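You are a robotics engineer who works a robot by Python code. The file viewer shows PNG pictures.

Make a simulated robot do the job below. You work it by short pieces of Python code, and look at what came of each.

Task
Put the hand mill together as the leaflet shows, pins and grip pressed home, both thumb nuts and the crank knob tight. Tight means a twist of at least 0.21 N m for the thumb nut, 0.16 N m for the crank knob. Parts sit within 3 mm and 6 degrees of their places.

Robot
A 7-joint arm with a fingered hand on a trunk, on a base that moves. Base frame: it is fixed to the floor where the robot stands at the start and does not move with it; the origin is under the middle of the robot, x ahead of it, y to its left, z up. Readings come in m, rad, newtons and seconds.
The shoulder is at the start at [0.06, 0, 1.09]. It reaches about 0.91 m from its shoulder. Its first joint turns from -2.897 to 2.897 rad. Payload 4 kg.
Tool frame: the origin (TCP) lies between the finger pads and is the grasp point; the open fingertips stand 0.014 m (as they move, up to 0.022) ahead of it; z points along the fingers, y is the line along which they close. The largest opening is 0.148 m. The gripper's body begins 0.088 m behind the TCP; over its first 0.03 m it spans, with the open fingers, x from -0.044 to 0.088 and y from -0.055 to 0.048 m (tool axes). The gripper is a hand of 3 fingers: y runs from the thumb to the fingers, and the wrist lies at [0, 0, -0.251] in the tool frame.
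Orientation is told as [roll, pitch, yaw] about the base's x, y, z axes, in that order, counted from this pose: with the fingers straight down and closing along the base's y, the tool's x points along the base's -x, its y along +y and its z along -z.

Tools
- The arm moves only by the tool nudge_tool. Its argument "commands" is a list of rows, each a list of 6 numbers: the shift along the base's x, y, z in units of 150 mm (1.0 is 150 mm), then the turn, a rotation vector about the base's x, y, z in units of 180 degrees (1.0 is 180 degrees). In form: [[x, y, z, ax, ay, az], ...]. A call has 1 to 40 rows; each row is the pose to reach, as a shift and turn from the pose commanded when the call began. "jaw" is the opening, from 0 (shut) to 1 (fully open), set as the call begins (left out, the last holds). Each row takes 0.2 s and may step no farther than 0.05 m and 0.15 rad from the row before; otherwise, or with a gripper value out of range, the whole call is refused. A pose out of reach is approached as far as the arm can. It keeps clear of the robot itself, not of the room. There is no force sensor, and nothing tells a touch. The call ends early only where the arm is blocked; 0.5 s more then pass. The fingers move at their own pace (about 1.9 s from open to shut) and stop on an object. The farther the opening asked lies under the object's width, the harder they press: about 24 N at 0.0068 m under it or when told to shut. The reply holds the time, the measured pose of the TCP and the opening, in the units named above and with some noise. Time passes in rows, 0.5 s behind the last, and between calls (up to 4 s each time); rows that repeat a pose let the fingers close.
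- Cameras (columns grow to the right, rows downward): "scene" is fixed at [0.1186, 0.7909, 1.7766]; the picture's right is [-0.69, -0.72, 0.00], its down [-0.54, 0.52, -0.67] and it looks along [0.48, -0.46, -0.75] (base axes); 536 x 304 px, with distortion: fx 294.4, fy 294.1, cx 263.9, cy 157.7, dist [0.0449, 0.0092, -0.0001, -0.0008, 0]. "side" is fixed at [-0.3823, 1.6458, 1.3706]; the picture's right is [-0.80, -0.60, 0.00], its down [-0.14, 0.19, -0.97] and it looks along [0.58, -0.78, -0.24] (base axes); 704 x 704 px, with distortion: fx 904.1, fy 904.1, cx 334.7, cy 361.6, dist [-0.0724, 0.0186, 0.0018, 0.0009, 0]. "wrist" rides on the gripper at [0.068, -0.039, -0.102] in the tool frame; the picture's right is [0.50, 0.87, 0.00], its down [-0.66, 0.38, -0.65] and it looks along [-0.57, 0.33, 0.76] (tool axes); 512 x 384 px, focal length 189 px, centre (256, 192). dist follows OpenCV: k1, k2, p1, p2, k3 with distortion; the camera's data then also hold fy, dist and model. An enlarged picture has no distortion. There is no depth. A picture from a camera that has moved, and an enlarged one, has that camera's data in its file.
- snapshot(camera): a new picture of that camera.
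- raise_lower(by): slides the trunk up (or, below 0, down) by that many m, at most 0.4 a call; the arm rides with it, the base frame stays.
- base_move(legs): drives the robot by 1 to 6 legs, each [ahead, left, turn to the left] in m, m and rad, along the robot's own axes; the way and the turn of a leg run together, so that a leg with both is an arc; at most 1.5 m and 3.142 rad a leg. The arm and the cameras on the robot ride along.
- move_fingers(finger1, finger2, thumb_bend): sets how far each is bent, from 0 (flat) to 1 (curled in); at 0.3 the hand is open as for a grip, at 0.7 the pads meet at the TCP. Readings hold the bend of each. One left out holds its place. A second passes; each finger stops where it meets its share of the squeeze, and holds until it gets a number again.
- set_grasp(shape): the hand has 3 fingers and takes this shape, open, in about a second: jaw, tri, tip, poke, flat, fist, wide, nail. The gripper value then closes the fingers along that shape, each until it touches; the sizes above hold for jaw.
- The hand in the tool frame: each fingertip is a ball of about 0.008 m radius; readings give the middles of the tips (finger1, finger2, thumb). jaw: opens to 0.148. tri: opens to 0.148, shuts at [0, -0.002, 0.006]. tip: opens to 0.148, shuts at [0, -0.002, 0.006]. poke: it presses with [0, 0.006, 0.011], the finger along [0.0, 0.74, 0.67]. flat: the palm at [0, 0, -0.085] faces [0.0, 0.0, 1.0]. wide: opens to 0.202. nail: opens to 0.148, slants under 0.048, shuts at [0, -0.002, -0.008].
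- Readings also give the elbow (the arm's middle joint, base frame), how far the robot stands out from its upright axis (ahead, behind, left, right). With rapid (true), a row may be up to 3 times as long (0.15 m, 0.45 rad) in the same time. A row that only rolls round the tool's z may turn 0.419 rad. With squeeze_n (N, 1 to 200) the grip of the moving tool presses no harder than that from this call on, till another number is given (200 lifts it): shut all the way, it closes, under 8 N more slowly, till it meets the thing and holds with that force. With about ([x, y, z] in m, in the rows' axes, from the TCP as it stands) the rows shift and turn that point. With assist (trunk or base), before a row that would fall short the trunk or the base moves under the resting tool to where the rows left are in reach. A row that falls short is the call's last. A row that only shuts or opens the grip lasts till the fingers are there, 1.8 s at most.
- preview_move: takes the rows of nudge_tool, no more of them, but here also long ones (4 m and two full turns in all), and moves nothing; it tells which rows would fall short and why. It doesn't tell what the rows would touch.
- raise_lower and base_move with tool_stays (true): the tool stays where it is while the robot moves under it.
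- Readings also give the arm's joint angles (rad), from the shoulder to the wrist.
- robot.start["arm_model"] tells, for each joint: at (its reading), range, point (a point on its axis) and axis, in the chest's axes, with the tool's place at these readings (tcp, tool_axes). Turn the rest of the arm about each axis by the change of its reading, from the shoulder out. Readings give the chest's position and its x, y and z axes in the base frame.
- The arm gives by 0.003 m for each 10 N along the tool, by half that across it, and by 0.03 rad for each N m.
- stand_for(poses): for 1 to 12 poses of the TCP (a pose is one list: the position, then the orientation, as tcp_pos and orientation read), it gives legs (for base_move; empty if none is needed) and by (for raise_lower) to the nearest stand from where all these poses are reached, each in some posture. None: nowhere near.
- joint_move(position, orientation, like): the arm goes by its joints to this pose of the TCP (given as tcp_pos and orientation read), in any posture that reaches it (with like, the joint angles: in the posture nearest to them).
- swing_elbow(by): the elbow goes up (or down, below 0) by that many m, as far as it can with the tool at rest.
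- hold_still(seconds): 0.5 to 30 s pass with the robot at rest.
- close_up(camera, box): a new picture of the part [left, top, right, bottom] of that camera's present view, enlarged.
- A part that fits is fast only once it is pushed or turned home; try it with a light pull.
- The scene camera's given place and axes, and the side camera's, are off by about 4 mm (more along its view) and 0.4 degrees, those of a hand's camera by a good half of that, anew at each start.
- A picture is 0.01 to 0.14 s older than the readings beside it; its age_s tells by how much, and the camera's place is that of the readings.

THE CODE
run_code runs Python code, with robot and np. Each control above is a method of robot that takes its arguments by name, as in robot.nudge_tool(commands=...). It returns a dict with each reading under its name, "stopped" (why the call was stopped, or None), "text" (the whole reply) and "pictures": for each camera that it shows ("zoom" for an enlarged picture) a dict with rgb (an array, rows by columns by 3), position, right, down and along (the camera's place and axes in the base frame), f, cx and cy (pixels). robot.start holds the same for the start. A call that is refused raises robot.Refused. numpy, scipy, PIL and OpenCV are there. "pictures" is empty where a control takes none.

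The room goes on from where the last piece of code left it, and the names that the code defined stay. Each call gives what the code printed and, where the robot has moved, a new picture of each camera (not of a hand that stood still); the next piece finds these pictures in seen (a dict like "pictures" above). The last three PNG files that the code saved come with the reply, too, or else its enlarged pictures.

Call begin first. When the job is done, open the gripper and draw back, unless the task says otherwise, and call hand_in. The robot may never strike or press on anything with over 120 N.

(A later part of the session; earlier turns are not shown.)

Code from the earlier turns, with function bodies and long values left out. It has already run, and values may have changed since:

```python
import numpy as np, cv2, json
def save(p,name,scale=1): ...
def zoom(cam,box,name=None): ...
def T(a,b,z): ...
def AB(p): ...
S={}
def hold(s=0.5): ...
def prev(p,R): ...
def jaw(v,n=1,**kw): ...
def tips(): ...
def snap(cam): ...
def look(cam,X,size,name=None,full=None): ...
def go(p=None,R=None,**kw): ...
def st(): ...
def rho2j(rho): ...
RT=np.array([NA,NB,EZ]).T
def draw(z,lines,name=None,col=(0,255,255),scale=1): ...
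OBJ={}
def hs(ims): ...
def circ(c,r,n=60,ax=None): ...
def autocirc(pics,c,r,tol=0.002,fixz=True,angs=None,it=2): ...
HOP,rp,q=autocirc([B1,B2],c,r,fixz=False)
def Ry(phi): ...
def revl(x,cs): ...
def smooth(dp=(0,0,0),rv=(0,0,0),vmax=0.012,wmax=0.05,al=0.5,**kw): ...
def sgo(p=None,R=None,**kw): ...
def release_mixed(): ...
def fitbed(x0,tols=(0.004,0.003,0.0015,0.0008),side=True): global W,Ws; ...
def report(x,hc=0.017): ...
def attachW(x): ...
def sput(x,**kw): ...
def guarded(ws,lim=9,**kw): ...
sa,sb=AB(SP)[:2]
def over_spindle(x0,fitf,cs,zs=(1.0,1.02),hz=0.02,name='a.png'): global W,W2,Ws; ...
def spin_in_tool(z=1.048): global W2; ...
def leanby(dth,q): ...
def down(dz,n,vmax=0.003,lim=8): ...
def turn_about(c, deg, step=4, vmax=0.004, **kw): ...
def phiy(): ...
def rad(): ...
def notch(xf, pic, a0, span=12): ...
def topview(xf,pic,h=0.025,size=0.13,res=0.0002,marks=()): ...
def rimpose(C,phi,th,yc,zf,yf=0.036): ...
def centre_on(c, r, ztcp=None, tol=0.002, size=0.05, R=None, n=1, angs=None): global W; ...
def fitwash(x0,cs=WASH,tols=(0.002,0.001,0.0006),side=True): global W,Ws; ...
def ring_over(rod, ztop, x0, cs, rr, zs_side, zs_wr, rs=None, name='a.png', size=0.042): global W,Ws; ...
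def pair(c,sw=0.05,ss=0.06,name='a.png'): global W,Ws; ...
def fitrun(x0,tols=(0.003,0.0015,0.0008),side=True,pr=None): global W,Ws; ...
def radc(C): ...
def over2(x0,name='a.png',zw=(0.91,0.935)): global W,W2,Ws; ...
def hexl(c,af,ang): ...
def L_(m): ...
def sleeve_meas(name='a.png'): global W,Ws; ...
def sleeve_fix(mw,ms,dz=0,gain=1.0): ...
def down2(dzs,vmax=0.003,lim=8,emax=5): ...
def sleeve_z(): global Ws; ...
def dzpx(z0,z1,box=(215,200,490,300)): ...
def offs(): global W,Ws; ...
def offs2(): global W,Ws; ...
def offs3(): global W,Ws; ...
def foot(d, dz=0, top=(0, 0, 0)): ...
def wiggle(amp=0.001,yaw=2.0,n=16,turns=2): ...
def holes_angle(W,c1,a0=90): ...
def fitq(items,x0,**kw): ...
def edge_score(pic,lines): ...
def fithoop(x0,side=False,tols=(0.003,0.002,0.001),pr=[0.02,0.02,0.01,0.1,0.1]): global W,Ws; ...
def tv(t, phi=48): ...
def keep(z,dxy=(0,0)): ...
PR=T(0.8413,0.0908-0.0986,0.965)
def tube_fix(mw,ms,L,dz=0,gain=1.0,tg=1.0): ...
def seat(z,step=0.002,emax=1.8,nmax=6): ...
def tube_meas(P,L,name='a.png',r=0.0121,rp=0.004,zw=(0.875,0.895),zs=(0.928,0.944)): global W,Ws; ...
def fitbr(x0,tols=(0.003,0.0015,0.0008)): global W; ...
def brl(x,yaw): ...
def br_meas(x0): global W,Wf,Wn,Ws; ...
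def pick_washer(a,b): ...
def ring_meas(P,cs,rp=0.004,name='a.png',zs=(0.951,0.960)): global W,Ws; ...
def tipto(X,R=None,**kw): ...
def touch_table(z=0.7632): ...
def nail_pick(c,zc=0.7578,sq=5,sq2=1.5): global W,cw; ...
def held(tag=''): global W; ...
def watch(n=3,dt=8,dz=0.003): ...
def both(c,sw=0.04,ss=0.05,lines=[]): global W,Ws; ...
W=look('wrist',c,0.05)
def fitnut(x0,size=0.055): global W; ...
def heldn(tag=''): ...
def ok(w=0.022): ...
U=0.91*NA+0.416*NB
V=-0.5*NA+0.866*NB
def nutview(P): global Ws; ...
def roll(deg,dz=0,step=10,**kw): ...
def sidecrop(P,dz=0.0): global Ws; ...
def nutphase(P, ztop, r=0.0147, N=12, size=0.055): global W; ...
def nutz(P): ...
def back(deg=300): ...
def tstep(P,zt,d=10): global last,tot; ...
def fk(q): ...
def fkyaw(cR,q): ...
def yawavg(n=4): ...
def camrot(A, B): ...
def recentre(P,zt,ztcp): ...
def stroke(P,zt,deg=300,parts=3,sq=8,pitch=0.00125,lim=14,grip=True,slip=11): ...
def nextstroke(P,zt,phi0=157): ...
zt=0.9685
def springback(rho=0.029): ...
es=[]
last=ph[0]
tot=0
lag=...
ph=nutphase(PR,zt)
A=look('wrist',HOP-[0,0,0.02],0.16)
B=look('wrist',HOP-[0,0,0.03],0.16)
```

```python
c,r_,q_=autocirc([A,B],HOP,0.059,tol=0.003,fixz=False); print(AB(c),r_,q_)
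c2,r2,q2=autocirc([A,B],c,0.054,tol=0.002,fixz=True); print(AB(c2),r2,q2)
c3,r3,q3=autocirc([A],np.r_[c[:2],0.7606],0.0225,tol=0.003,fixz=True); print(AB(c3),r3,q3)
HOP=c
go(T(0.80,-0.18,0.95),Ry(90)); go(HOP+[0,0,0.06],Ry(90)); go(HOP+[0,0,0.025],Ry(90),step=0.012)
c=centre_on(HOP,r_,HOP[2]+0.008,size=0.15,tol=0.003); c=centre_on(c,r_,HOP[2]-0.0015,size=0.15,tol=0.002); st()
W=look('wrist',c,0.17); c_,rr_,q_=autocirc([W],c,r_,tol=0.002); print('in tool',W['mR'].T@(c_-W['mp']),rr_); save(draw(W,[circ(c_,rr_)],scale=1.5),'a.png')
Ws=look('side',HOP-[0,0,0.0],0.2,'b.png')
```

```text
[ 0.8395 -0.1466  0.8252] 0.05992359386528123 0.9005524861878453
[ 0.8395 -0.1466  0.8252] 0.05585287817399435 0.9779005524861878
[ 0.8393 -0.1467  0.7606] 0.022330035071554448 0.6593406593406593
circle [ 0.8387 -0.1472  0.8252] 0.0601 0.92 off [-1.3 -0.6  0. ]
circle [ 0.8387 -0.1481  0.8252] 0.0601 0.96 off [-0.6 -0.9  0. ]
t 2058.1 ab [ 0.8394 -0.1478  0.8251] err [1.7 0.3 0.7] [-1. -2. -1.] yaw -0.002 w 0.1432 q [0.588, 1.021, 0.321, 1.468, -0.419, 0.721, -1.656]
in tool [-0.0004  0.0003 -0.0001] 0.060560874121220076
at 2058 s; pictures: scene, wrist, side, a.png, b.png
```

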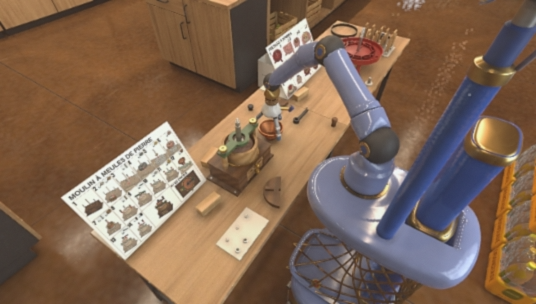

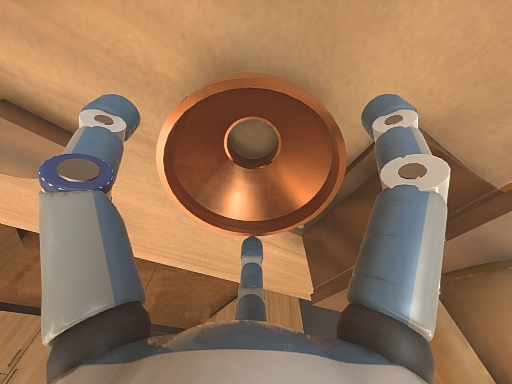

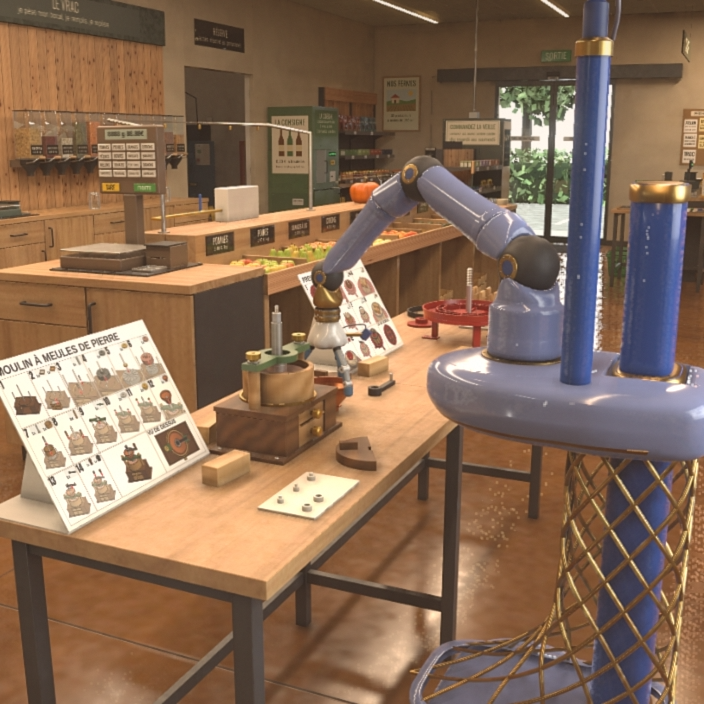

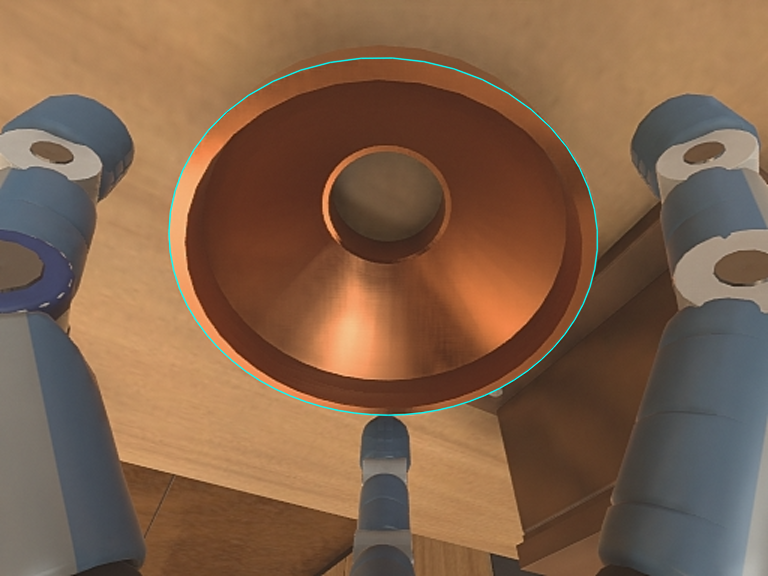

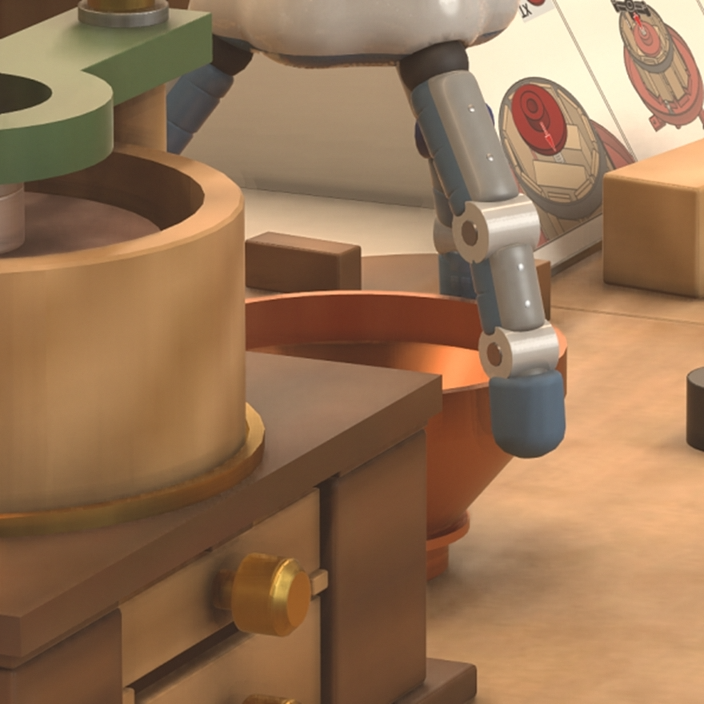

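```python
smooth((0,0,-0.002),al=0); jaw(0,squeeze_n=12); hold(); print(tips().ravel(),S['grip_width'])
HP=[(0.065,0.06),(0.065,0.056),(0.0,0.0223)]
def heldh(tag='',x0=None):
    global W
    x0=np.r_[AB(S['mp']+S['mR']@OBJ['p']),0,0] if x0 is None else x0
    c=RT@x0[:3]+[0,0,0.055]; W=look('wrist',c,0.17); x,q,s=fitq([(W,h,r_,None) for h,r_ in HP[:2]],x0,tols=(0.003,0.0015,0.001),pr=[0.02,0.02,0.005,0.1,0.1])
    p=W['mR'].T@(RT@x[:3]-W['mp']); print(tag,s,'held',(p*1e3).round(2),'w',S['grip_width']); return x,p
OBJ['p']=np.array([0,0,S['mp'][2]-0.7606]); x,p=heldh('0')
smooth((0,0,0.012),vmax=0.004); x,p=heldh('1'); hold(3); x,p=heldh('2'); save(draw(W,revl(x,HP),scale=1.5),'a.png'); st()
```

```text
[ 0.0556  0.0327  0.0063 -0.0549  0.0306  0.0065 -0.0001 -0.0633  0.0071] 0.1121
0 fit [ 0.8385 -0.1471  0.7618] tilt deg [ 0.02 -0.06] inl [(90, 0.92), (90, 0.98)] held [ 0.6  -0.11 61.24] w 0.1121
1 fit [ 0.8386 -0.1484  0.774 ] tilt deg [ 0.05 -0.02] inl [(90, 0.9), (90, 0.98)] held [ 0.64 -0.22 61.45] w 0.1121
2 fit [ 0.8386 -0.1484  0.7739] tilt deg [ 0.07 -0.07] inl [(90, 0.9), (90, 0.97)] held [ 0.73 -0.32 61.44] w 0.1123
t 2065.5 ab [ 0.8392 -0.1481  0.8354] err [ 1.4 -0.1  1. ] [-0. -2. -1.] yaw -0.002 w 0.1123 q [0.593, 1.0, 0.326, 1.473, -0.414, 0.737, -1.66]
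at 2066 s; pictures: scene, wrist, side, a.png
```

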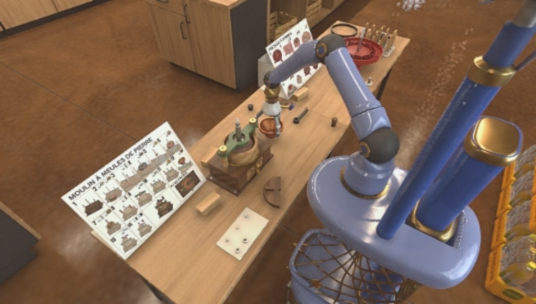

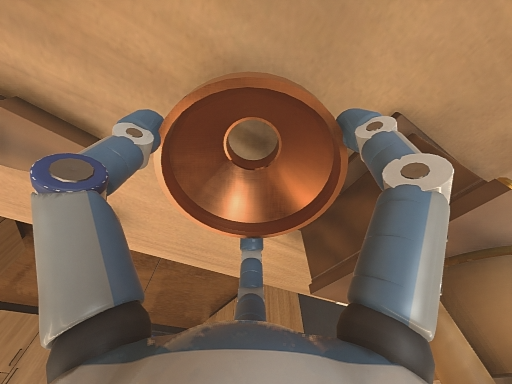

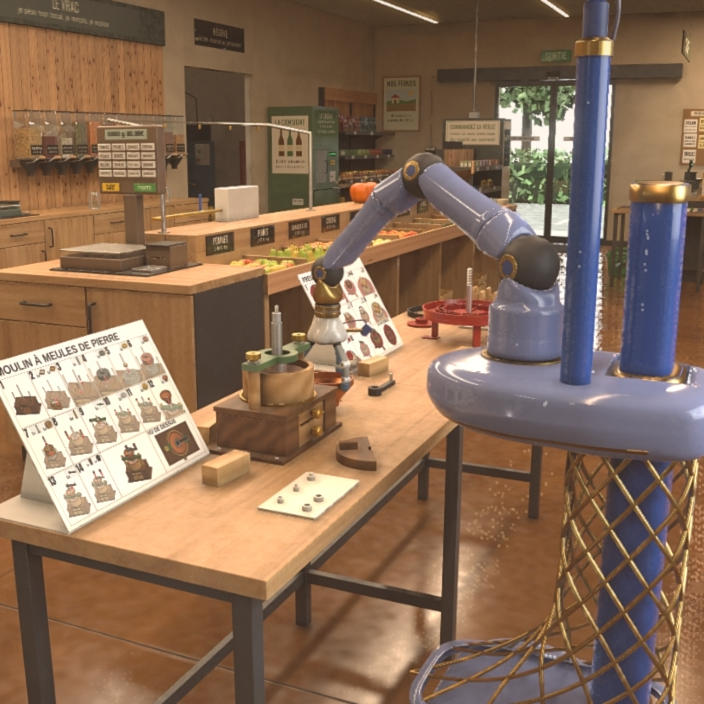

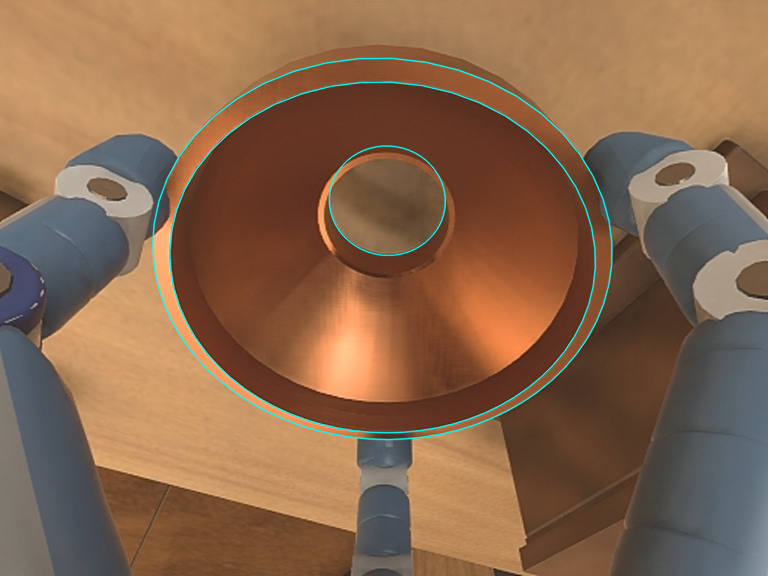

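```python
attachW(np.r_[x[:3],0,0,0]); OBJ['p']=np.array([0.0003,0,0.0622])
prev(T(sa,sb,1.13),Ry(90))
sput([0.835,-0.15,1.068,0,0,0],vmax=0.02); ok(0.10); x,p=heldh('up')
sput([sa,sb,1.068,0,0,0],vmax=0.018); ok(0.10); x,p=heldh('over'); st()
assert np.hypot(x[0]-sa,x[1]-sb)<0.005
sput([sa,sb,1.0,0,0,0],vmax=0.010); sput([sa,sb,0.957,0,0,0],vmax=0.008); x,p=heldh('low'); st()
Ws=look('side',T(sa,sb,0.965),0.11); save(hs([draw(W,revl(x,HP),scale=1.5),draw(Ws,[])]),'a.png')
```

```text
up fit [ 0.8396 -0.1494  1.0654] tilt deg [-1.6  -4.69] inl [(90, 0.42), (90, 0.52)] held [-3.61 -0.82 64.78] w 0.1122
over fit [0.8456 0.0942 1.0642] tilt deg [-0.04 -5.11] inl [(90, 0.4), (90, 0.51)] held [-4.15  1.58 65.14] w 0.1125
t 2075.5 ab [0.8414 0.0927 1.1293] err [-0.3  1.9 -0.9] [-0.  1. -0.] yaw -0.002 w 0.1125 q [0.267, 0.503, 0.518, 1.396, -0.25, 1.307, -1.3]
Traceback (most recent call last):
  File "code256", line 5, in <module>
    assert np.hypot(x[0]-sa,x[1]-sb)<0.005
           ^^^^^^^^^^^^^^^^^^^^^^^^^^^^^^^
AssertionError
at 2075 s; pictures: scene, wrist, side, 5231_zoom.png, 5235_zoom.png
```

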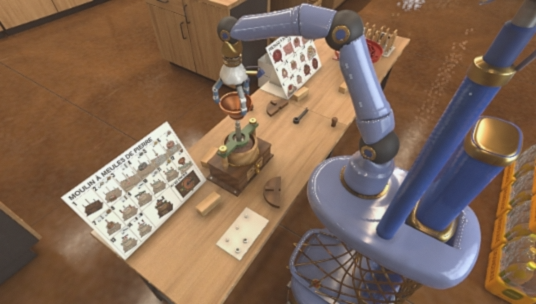

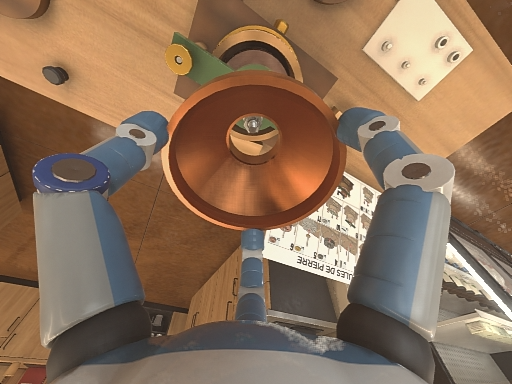

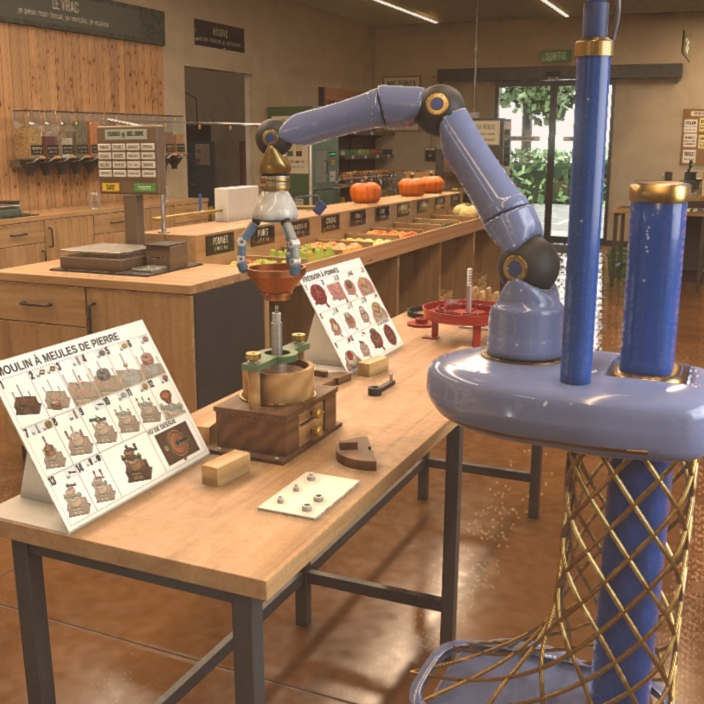

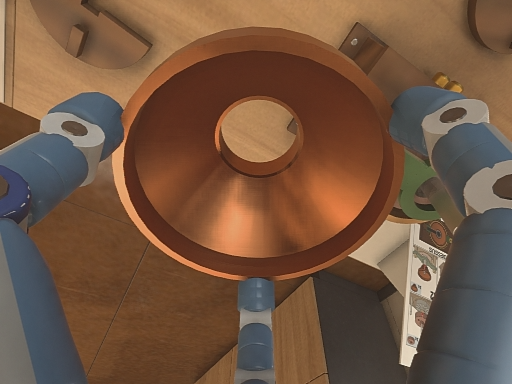

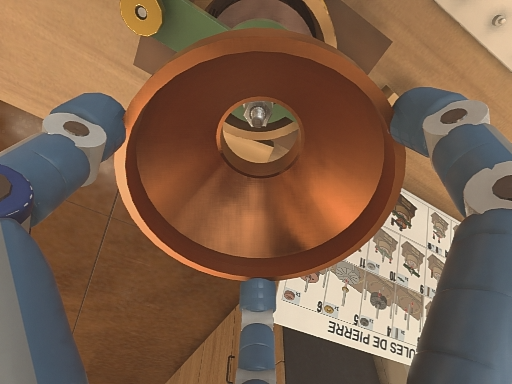

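```python
W=look('wrist',T(sa,sb,1.12),0.17); Ws=look('side',T(sa,sb,1.10),0.17)
it=[(W,h,r_,None) for h,r_ in HP[:2]]
best=None
for tb in (-0.05,-0.1,-0.15):
  for dz in (0,-0.004):
    x0=np.r_[sa-0.065*tb,0.0927,1.067+dz,0,tb]; x,q,s=fitq(it,x0,tols=(0.003,0.0015,0.001),pr=[0.02,0.02,0.01,0.2,0.2]); print(s)
    if best is None or sum(q)>best[0]: best=(sum(q),x)
x=best[1]; save(hs([draw(W,revl(x,HP),scale=1.5),draw(Ws,revl(x,HP))]),'a.png'); print(x,tips())
```

```text
fit [0.8468 0.0931 1.0662] tilt deg [-0.93 -6.3 ] inl [(90, 0.49), (90, 0.56)]
fit [0.8423 0.0933 1.0616] tilt deg [-1.  -2.1] inl [(90, 0.54), (90, 0.57)]
fit [0.8481 0.0934 1.0668] tilt deg [-0.73 -7.53] inl [(90, 0.43), (90, 0.44)]
fit [0.8445 0.0918 1.0641] tilt deg [-2.26 -4.22] inl [(90, 0.52), (90, 0.48)]
fit [0.8484 0.0924 1.0682] tilt deg [-1.54 -7.94] inl [(90, 0.56), (90, 0.49)]
fit [0.85   0.091  1.0642] tilt deg [-2.86 -8.77] inl [(90, 0.37), (90, 0.39)]
[ 0.8423  0.0933  1.0616 -0.0174 -0.0366] [[ 0.0565  0.0326  0.0063]
 [-0.0541  0.0318  0.0064]
 [ 0.0005 -0.0618  0.0067]]
at 2075 s; pictures: a.png
```

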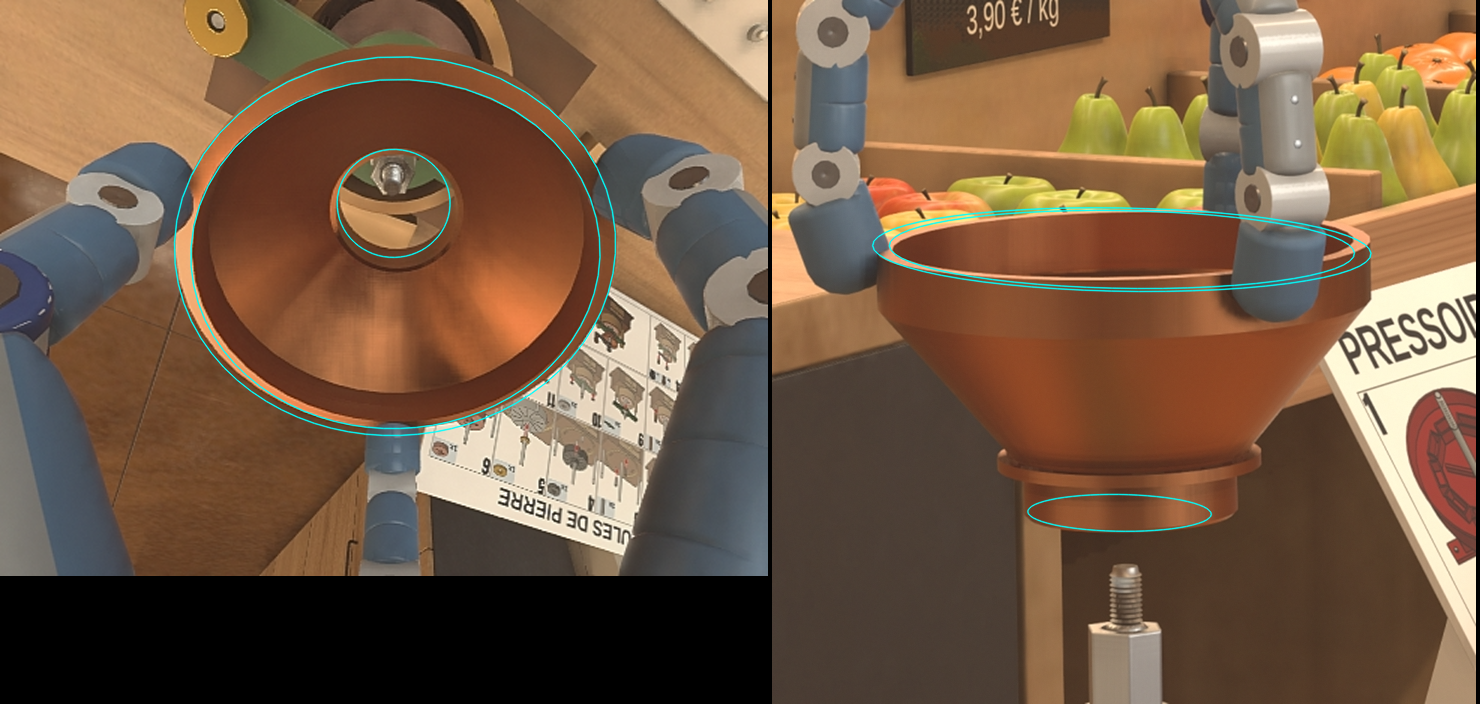

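```python
smooth((0,0,-0.05),vmax=0.008,al=0.3); ok(0.10); print(tips().ravel())
smooth((0,0,-0.055),vmax=0.008,al=0.3); ok(0.10); st()
W=look('wrist',T(sa,sb,1.01),0.17); Ws=look('side',T(sa,sb,0.965),0.11); save(hs([draw(W,[],scale=1.5),draw(Ws,[])]),'a.png')
```

```text
[ 0.0563  0.0333  0.0059 -0.0547  0.0324  0.0062  0.0006 -0.0618  0.0065]
t 2080.7 ab [0.8419 0.0913 1.026 ] err [ 0.4 -0.1  1.1] [-0. -0.  0.] yaw -0.001 w 0.1124 q [0.272, 0.607, 0.508, 1.573, -0.326, 1.045, -1.239]
at 2081 s; pictures: scene, wrist, side, a.png
```

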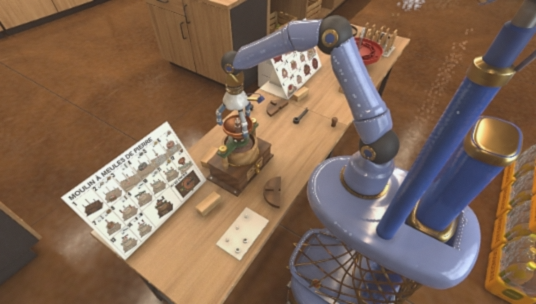

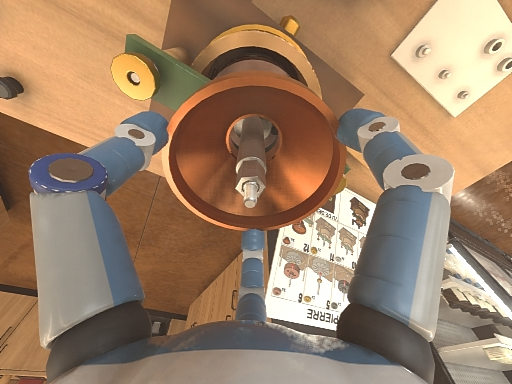

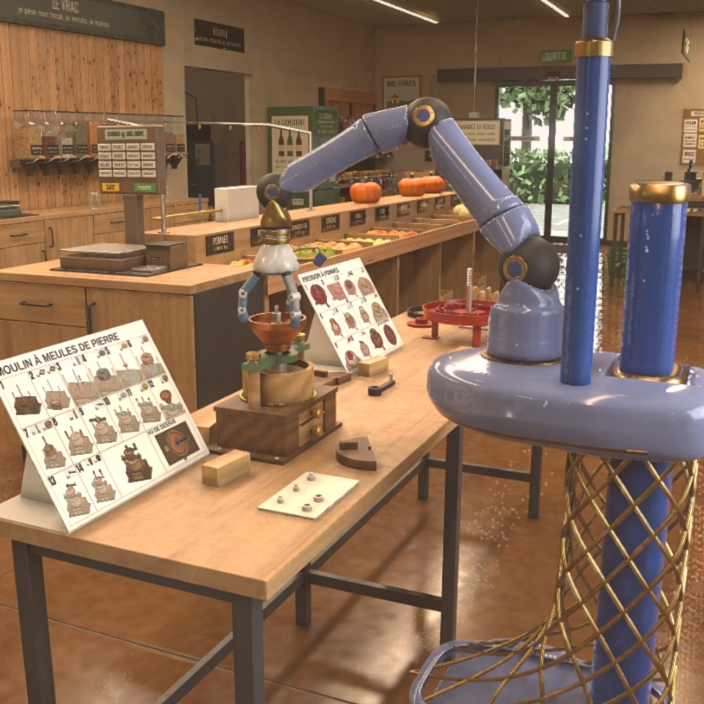

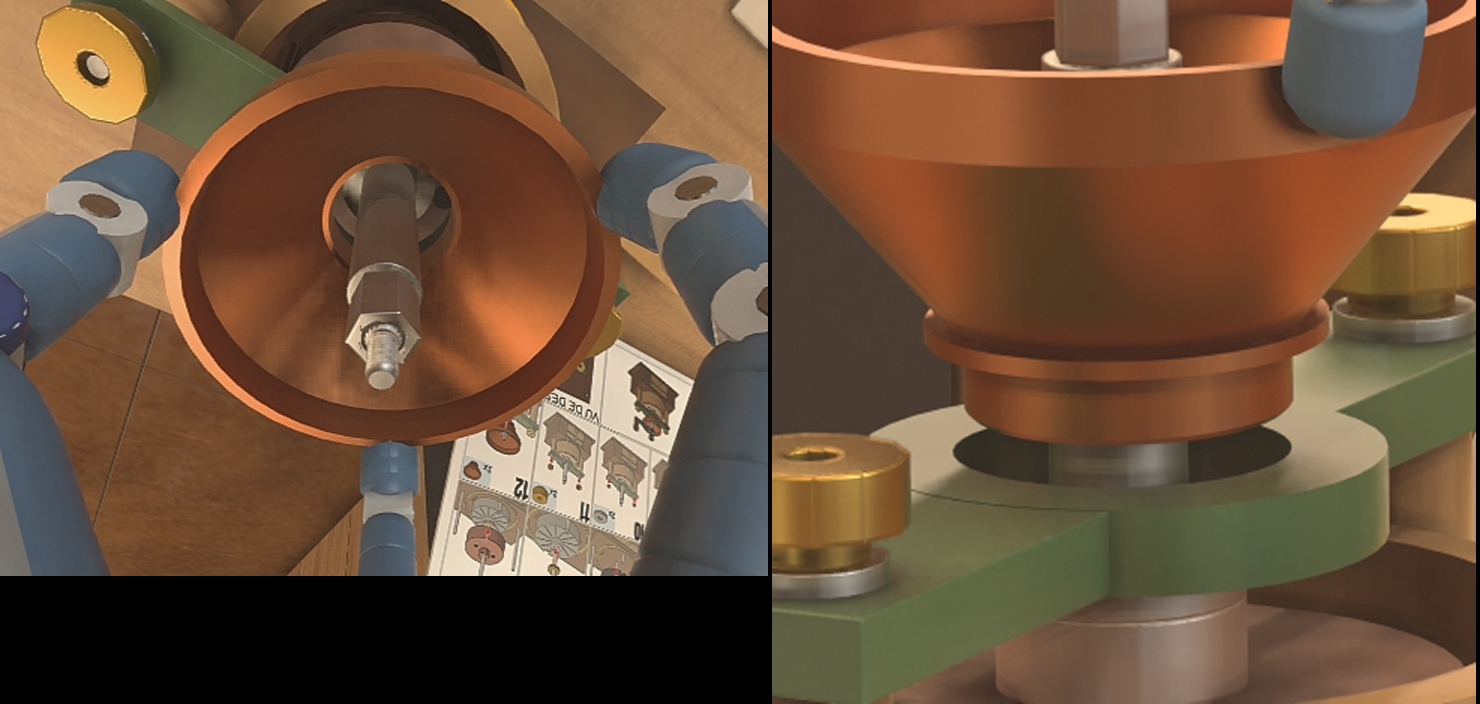

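```python
smooth(0.0012*U-0.001*V+[0,0,-0.005],vmax=0.002,al=0); st()
W=look('wrist',T(sa,sb,0.965),0.08); Ws=look('side',T(sa,sb,0.955),0.09); save(hs([draw(W,[],scale=1.5),draw(Ws,[])]),'a.png')
```

```text
t 2082.2 ab [0.8443 0.0891 1.0193] err [ 1.1 -2.  -0.9] [-1.  1.  1.] yaw -0.001 w 0.1125 q [0.271, 0.621, 0.504, 1.569, -0.332, 1.038, -1.239]
at 2082 s; pictures: scene, wrist, side, a.png
```

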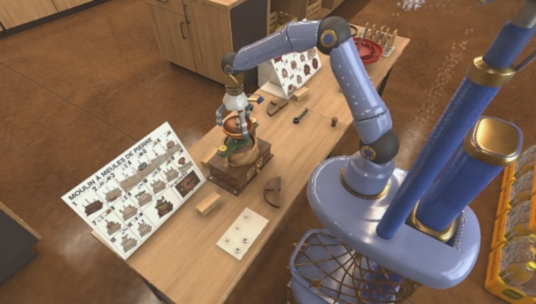

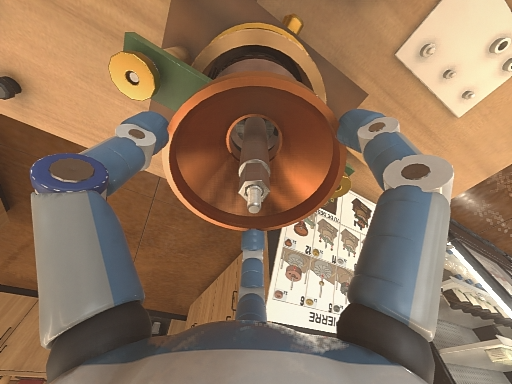

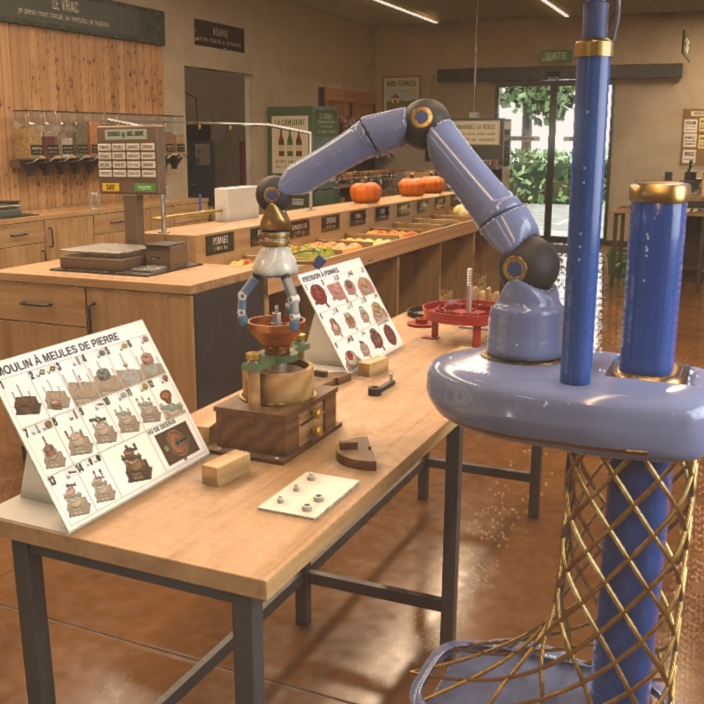

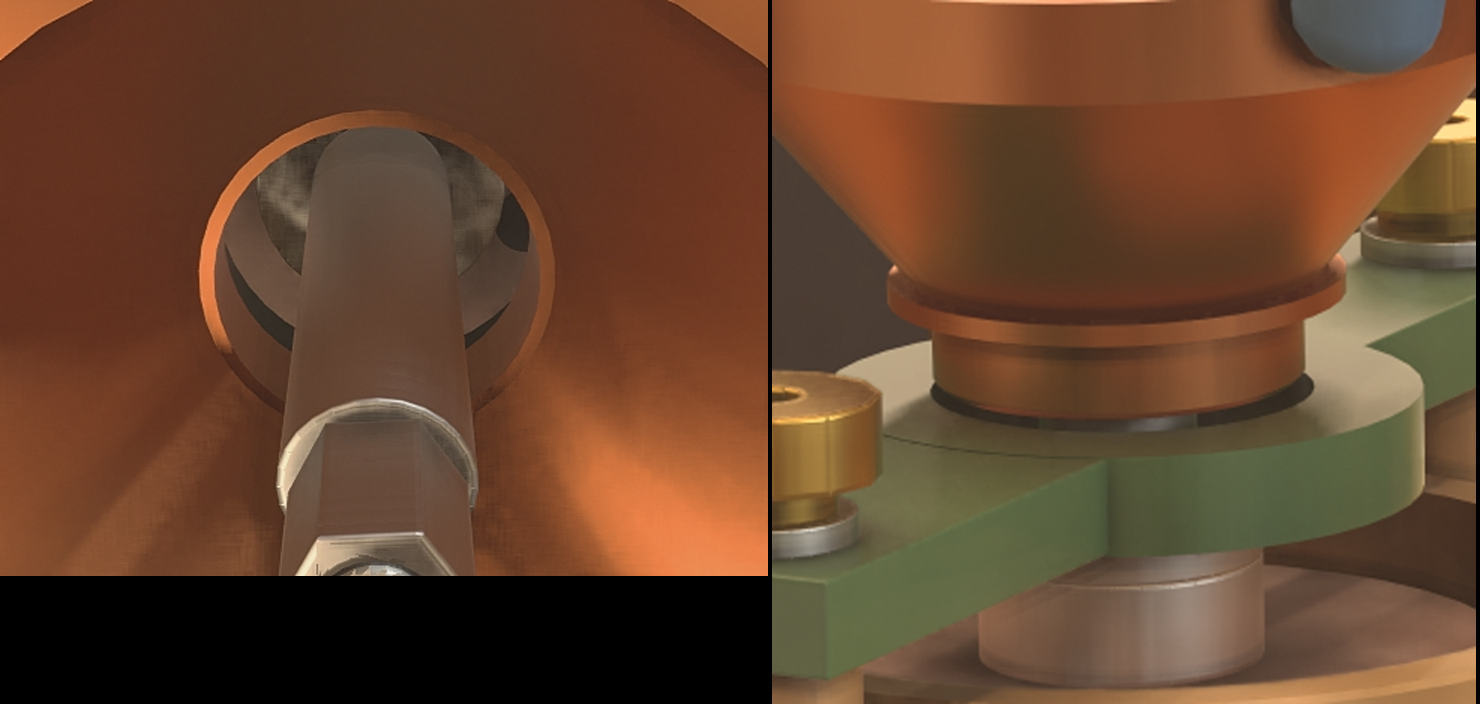

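```python
smooth(-0.0004*U+0.0008*V,vmax=0.002,al=0); ims=[]
for k in range(6):
    smooth((0,0,-0.0022),vmax=0.002,al=0); print('   z',S['mp'][2].round(4),S['cp'][2].round(4),S['err'].round(1),S['erot'].round(0),S['grip_width'])
    Ws=look('side',T(sa,sb,0.955),0.09); ims.append(cv2.resize(np.asarray(draw(Ws,[])),(500,500)))
    if S['err'][2]>1.8: break
save(hs([ims[0],ims[len(ims)//2],ims[-1]]),'a.png')
```

```text
z 1.0184 1.018 [ 1.3 -0.7  0.4] [-0. -0. -0.] 0.1125
   z 1.0159 1.0158 [-0.8 -0.   0.1] [-0.  0. -0.] 0.1125
   z 1.0127 1.0136 [-0.4  0.1 -1. ] [-1. -0. -0.] 0.1076
   z 1.0117 1.0114 [0.4 0.9 0.2] [ 0.  0. -1.] 0.1072
   z 1.0092 1.0092 [ 0.5 -1.  -0. ] [0. 1. 0.] 0.1068
   z 1.0089 1.007 [ 0.9 -1.1  1.9] [ 1.  0. -0.] 0.1059
at 2090 s; pictures: scene, wrist, side, a.png
```

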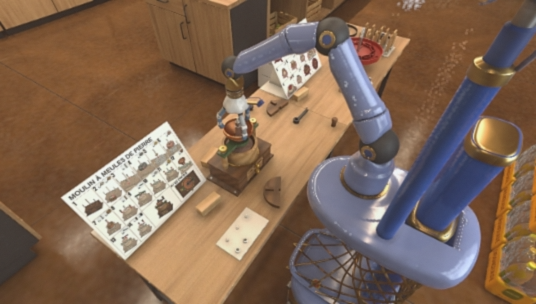

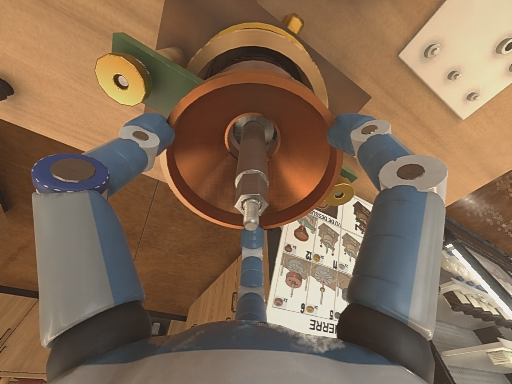

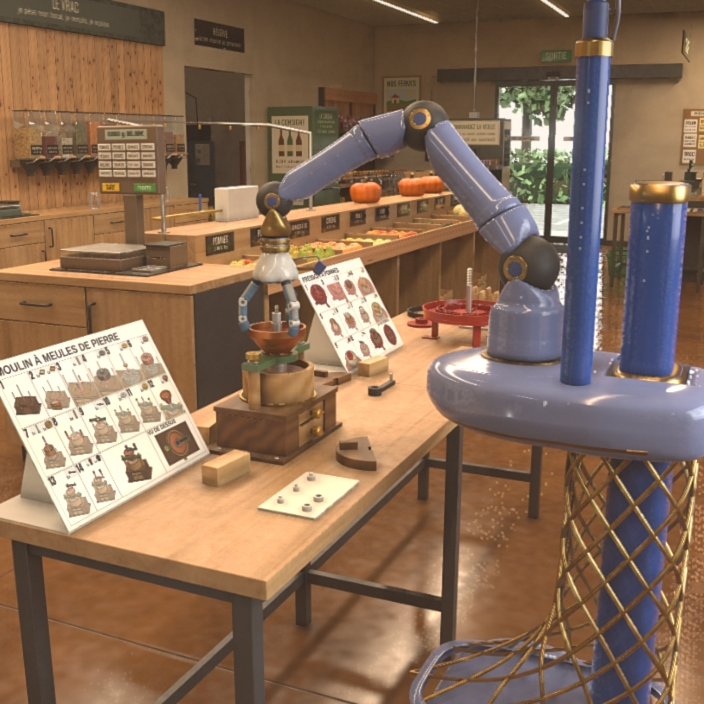

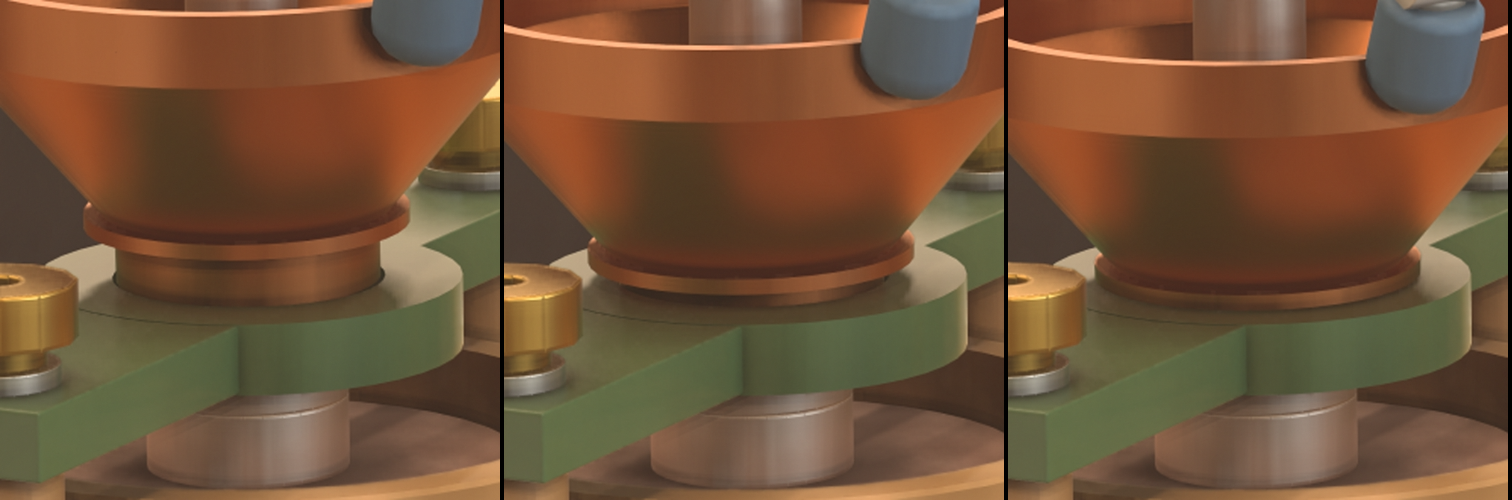

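```python
smooth((0,0,0.001),al=0); jaw(rho2j(0.08),squeeze_n=200); hold(); print(tips().ravel())
assert np.hypot(*tips()[:,:2].T).min()>0.076
smooth((0,0,0.07),vmax=0.015,al=0.7)
W=look('wrist',T(sa,sb,0.99),0.17); Ws=look('side',T(sa,sb,0.98),0.14)
x,q,s=fitq([(P,h,r_,None) for P in (W,) for h,r_ in HP[:2]],np.r_[sa,sb,0.9394,0,0],tols=(0.003,0.0015,0.001),pr=[0.02,0.02,0.005,0.1,0.1]); print(s)
save(hs([draw(W,revl(x,HP),scale=1.5),draw(Ws,[])]),'a.png')
```

```text
[ 0.0685  0.0393  0.0064 -0.0694  0.0404  0.0056 -0.001  -0.0809  0.0058]
fit [0.842  0.0901 0.9372] tilt deg [-0.27 -0.06] inl [(90, 0.89), (90, 0.99)]
at 2094 s; pictures: scene, wrist, side, a.png
```

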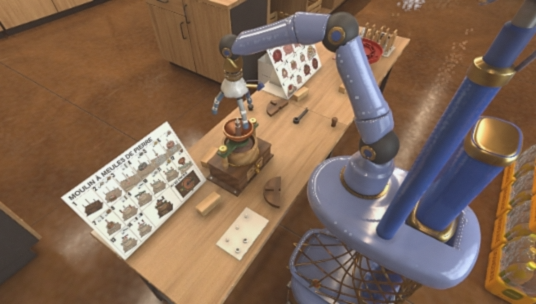

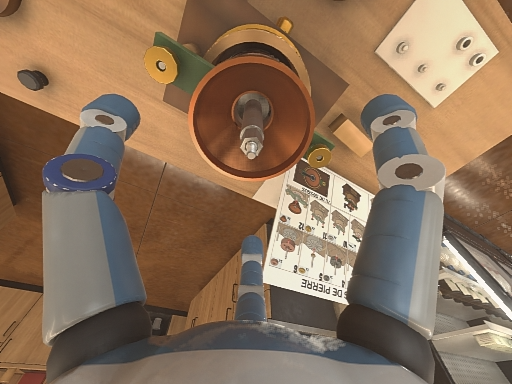

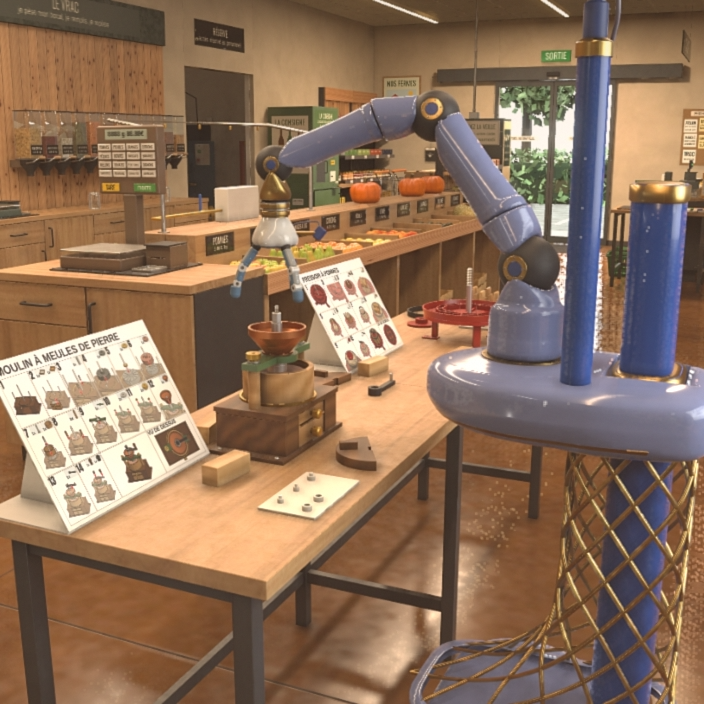

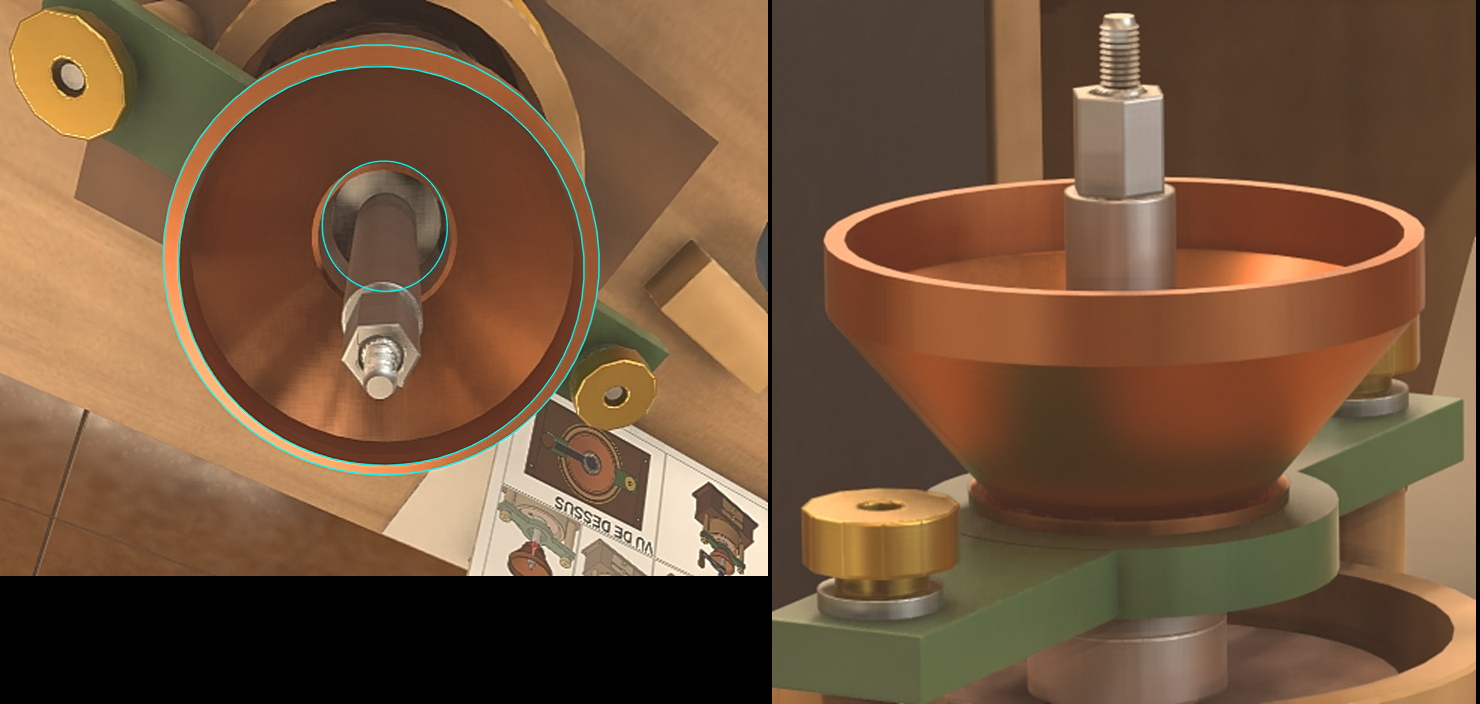

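```python
z1=zoom('side',[45,445,125,525]); z2=zoom('side',[115,410,205,500]); save(hs([draw(z1,[]),draw(z2,[])]),'c.png')
jaw(rho2j(0.04)); go(T(0.80,-0.15,1.08),Ry(90)); go(T(0.79,-0.33,0.89),Ry(60)); st()
CK=T(0.787,-0.366,0.775)
A=look('wrist',CK,0.17); Ws=look('side',CK,0.17); Wc=look('scene',CK,0.2)
save(hs([draw(A,[],scale=1.5),draw(Ws,[])]),'a.png'); save(Wc,'b.png')
```

```text
t 2101.0 ab [ 0.7899 -0.3307  0.8879] err [-0.1 -0.7 -2.1] [ 5.  4. -2.] yaw -0.526 w 0.0638 q [0.831, 1.019, 0.23, 1.189, -0.237, 0.963, -1.611]
at 2101 s; pictures: scene, wrist, side, c.png, a.png, b.png
```

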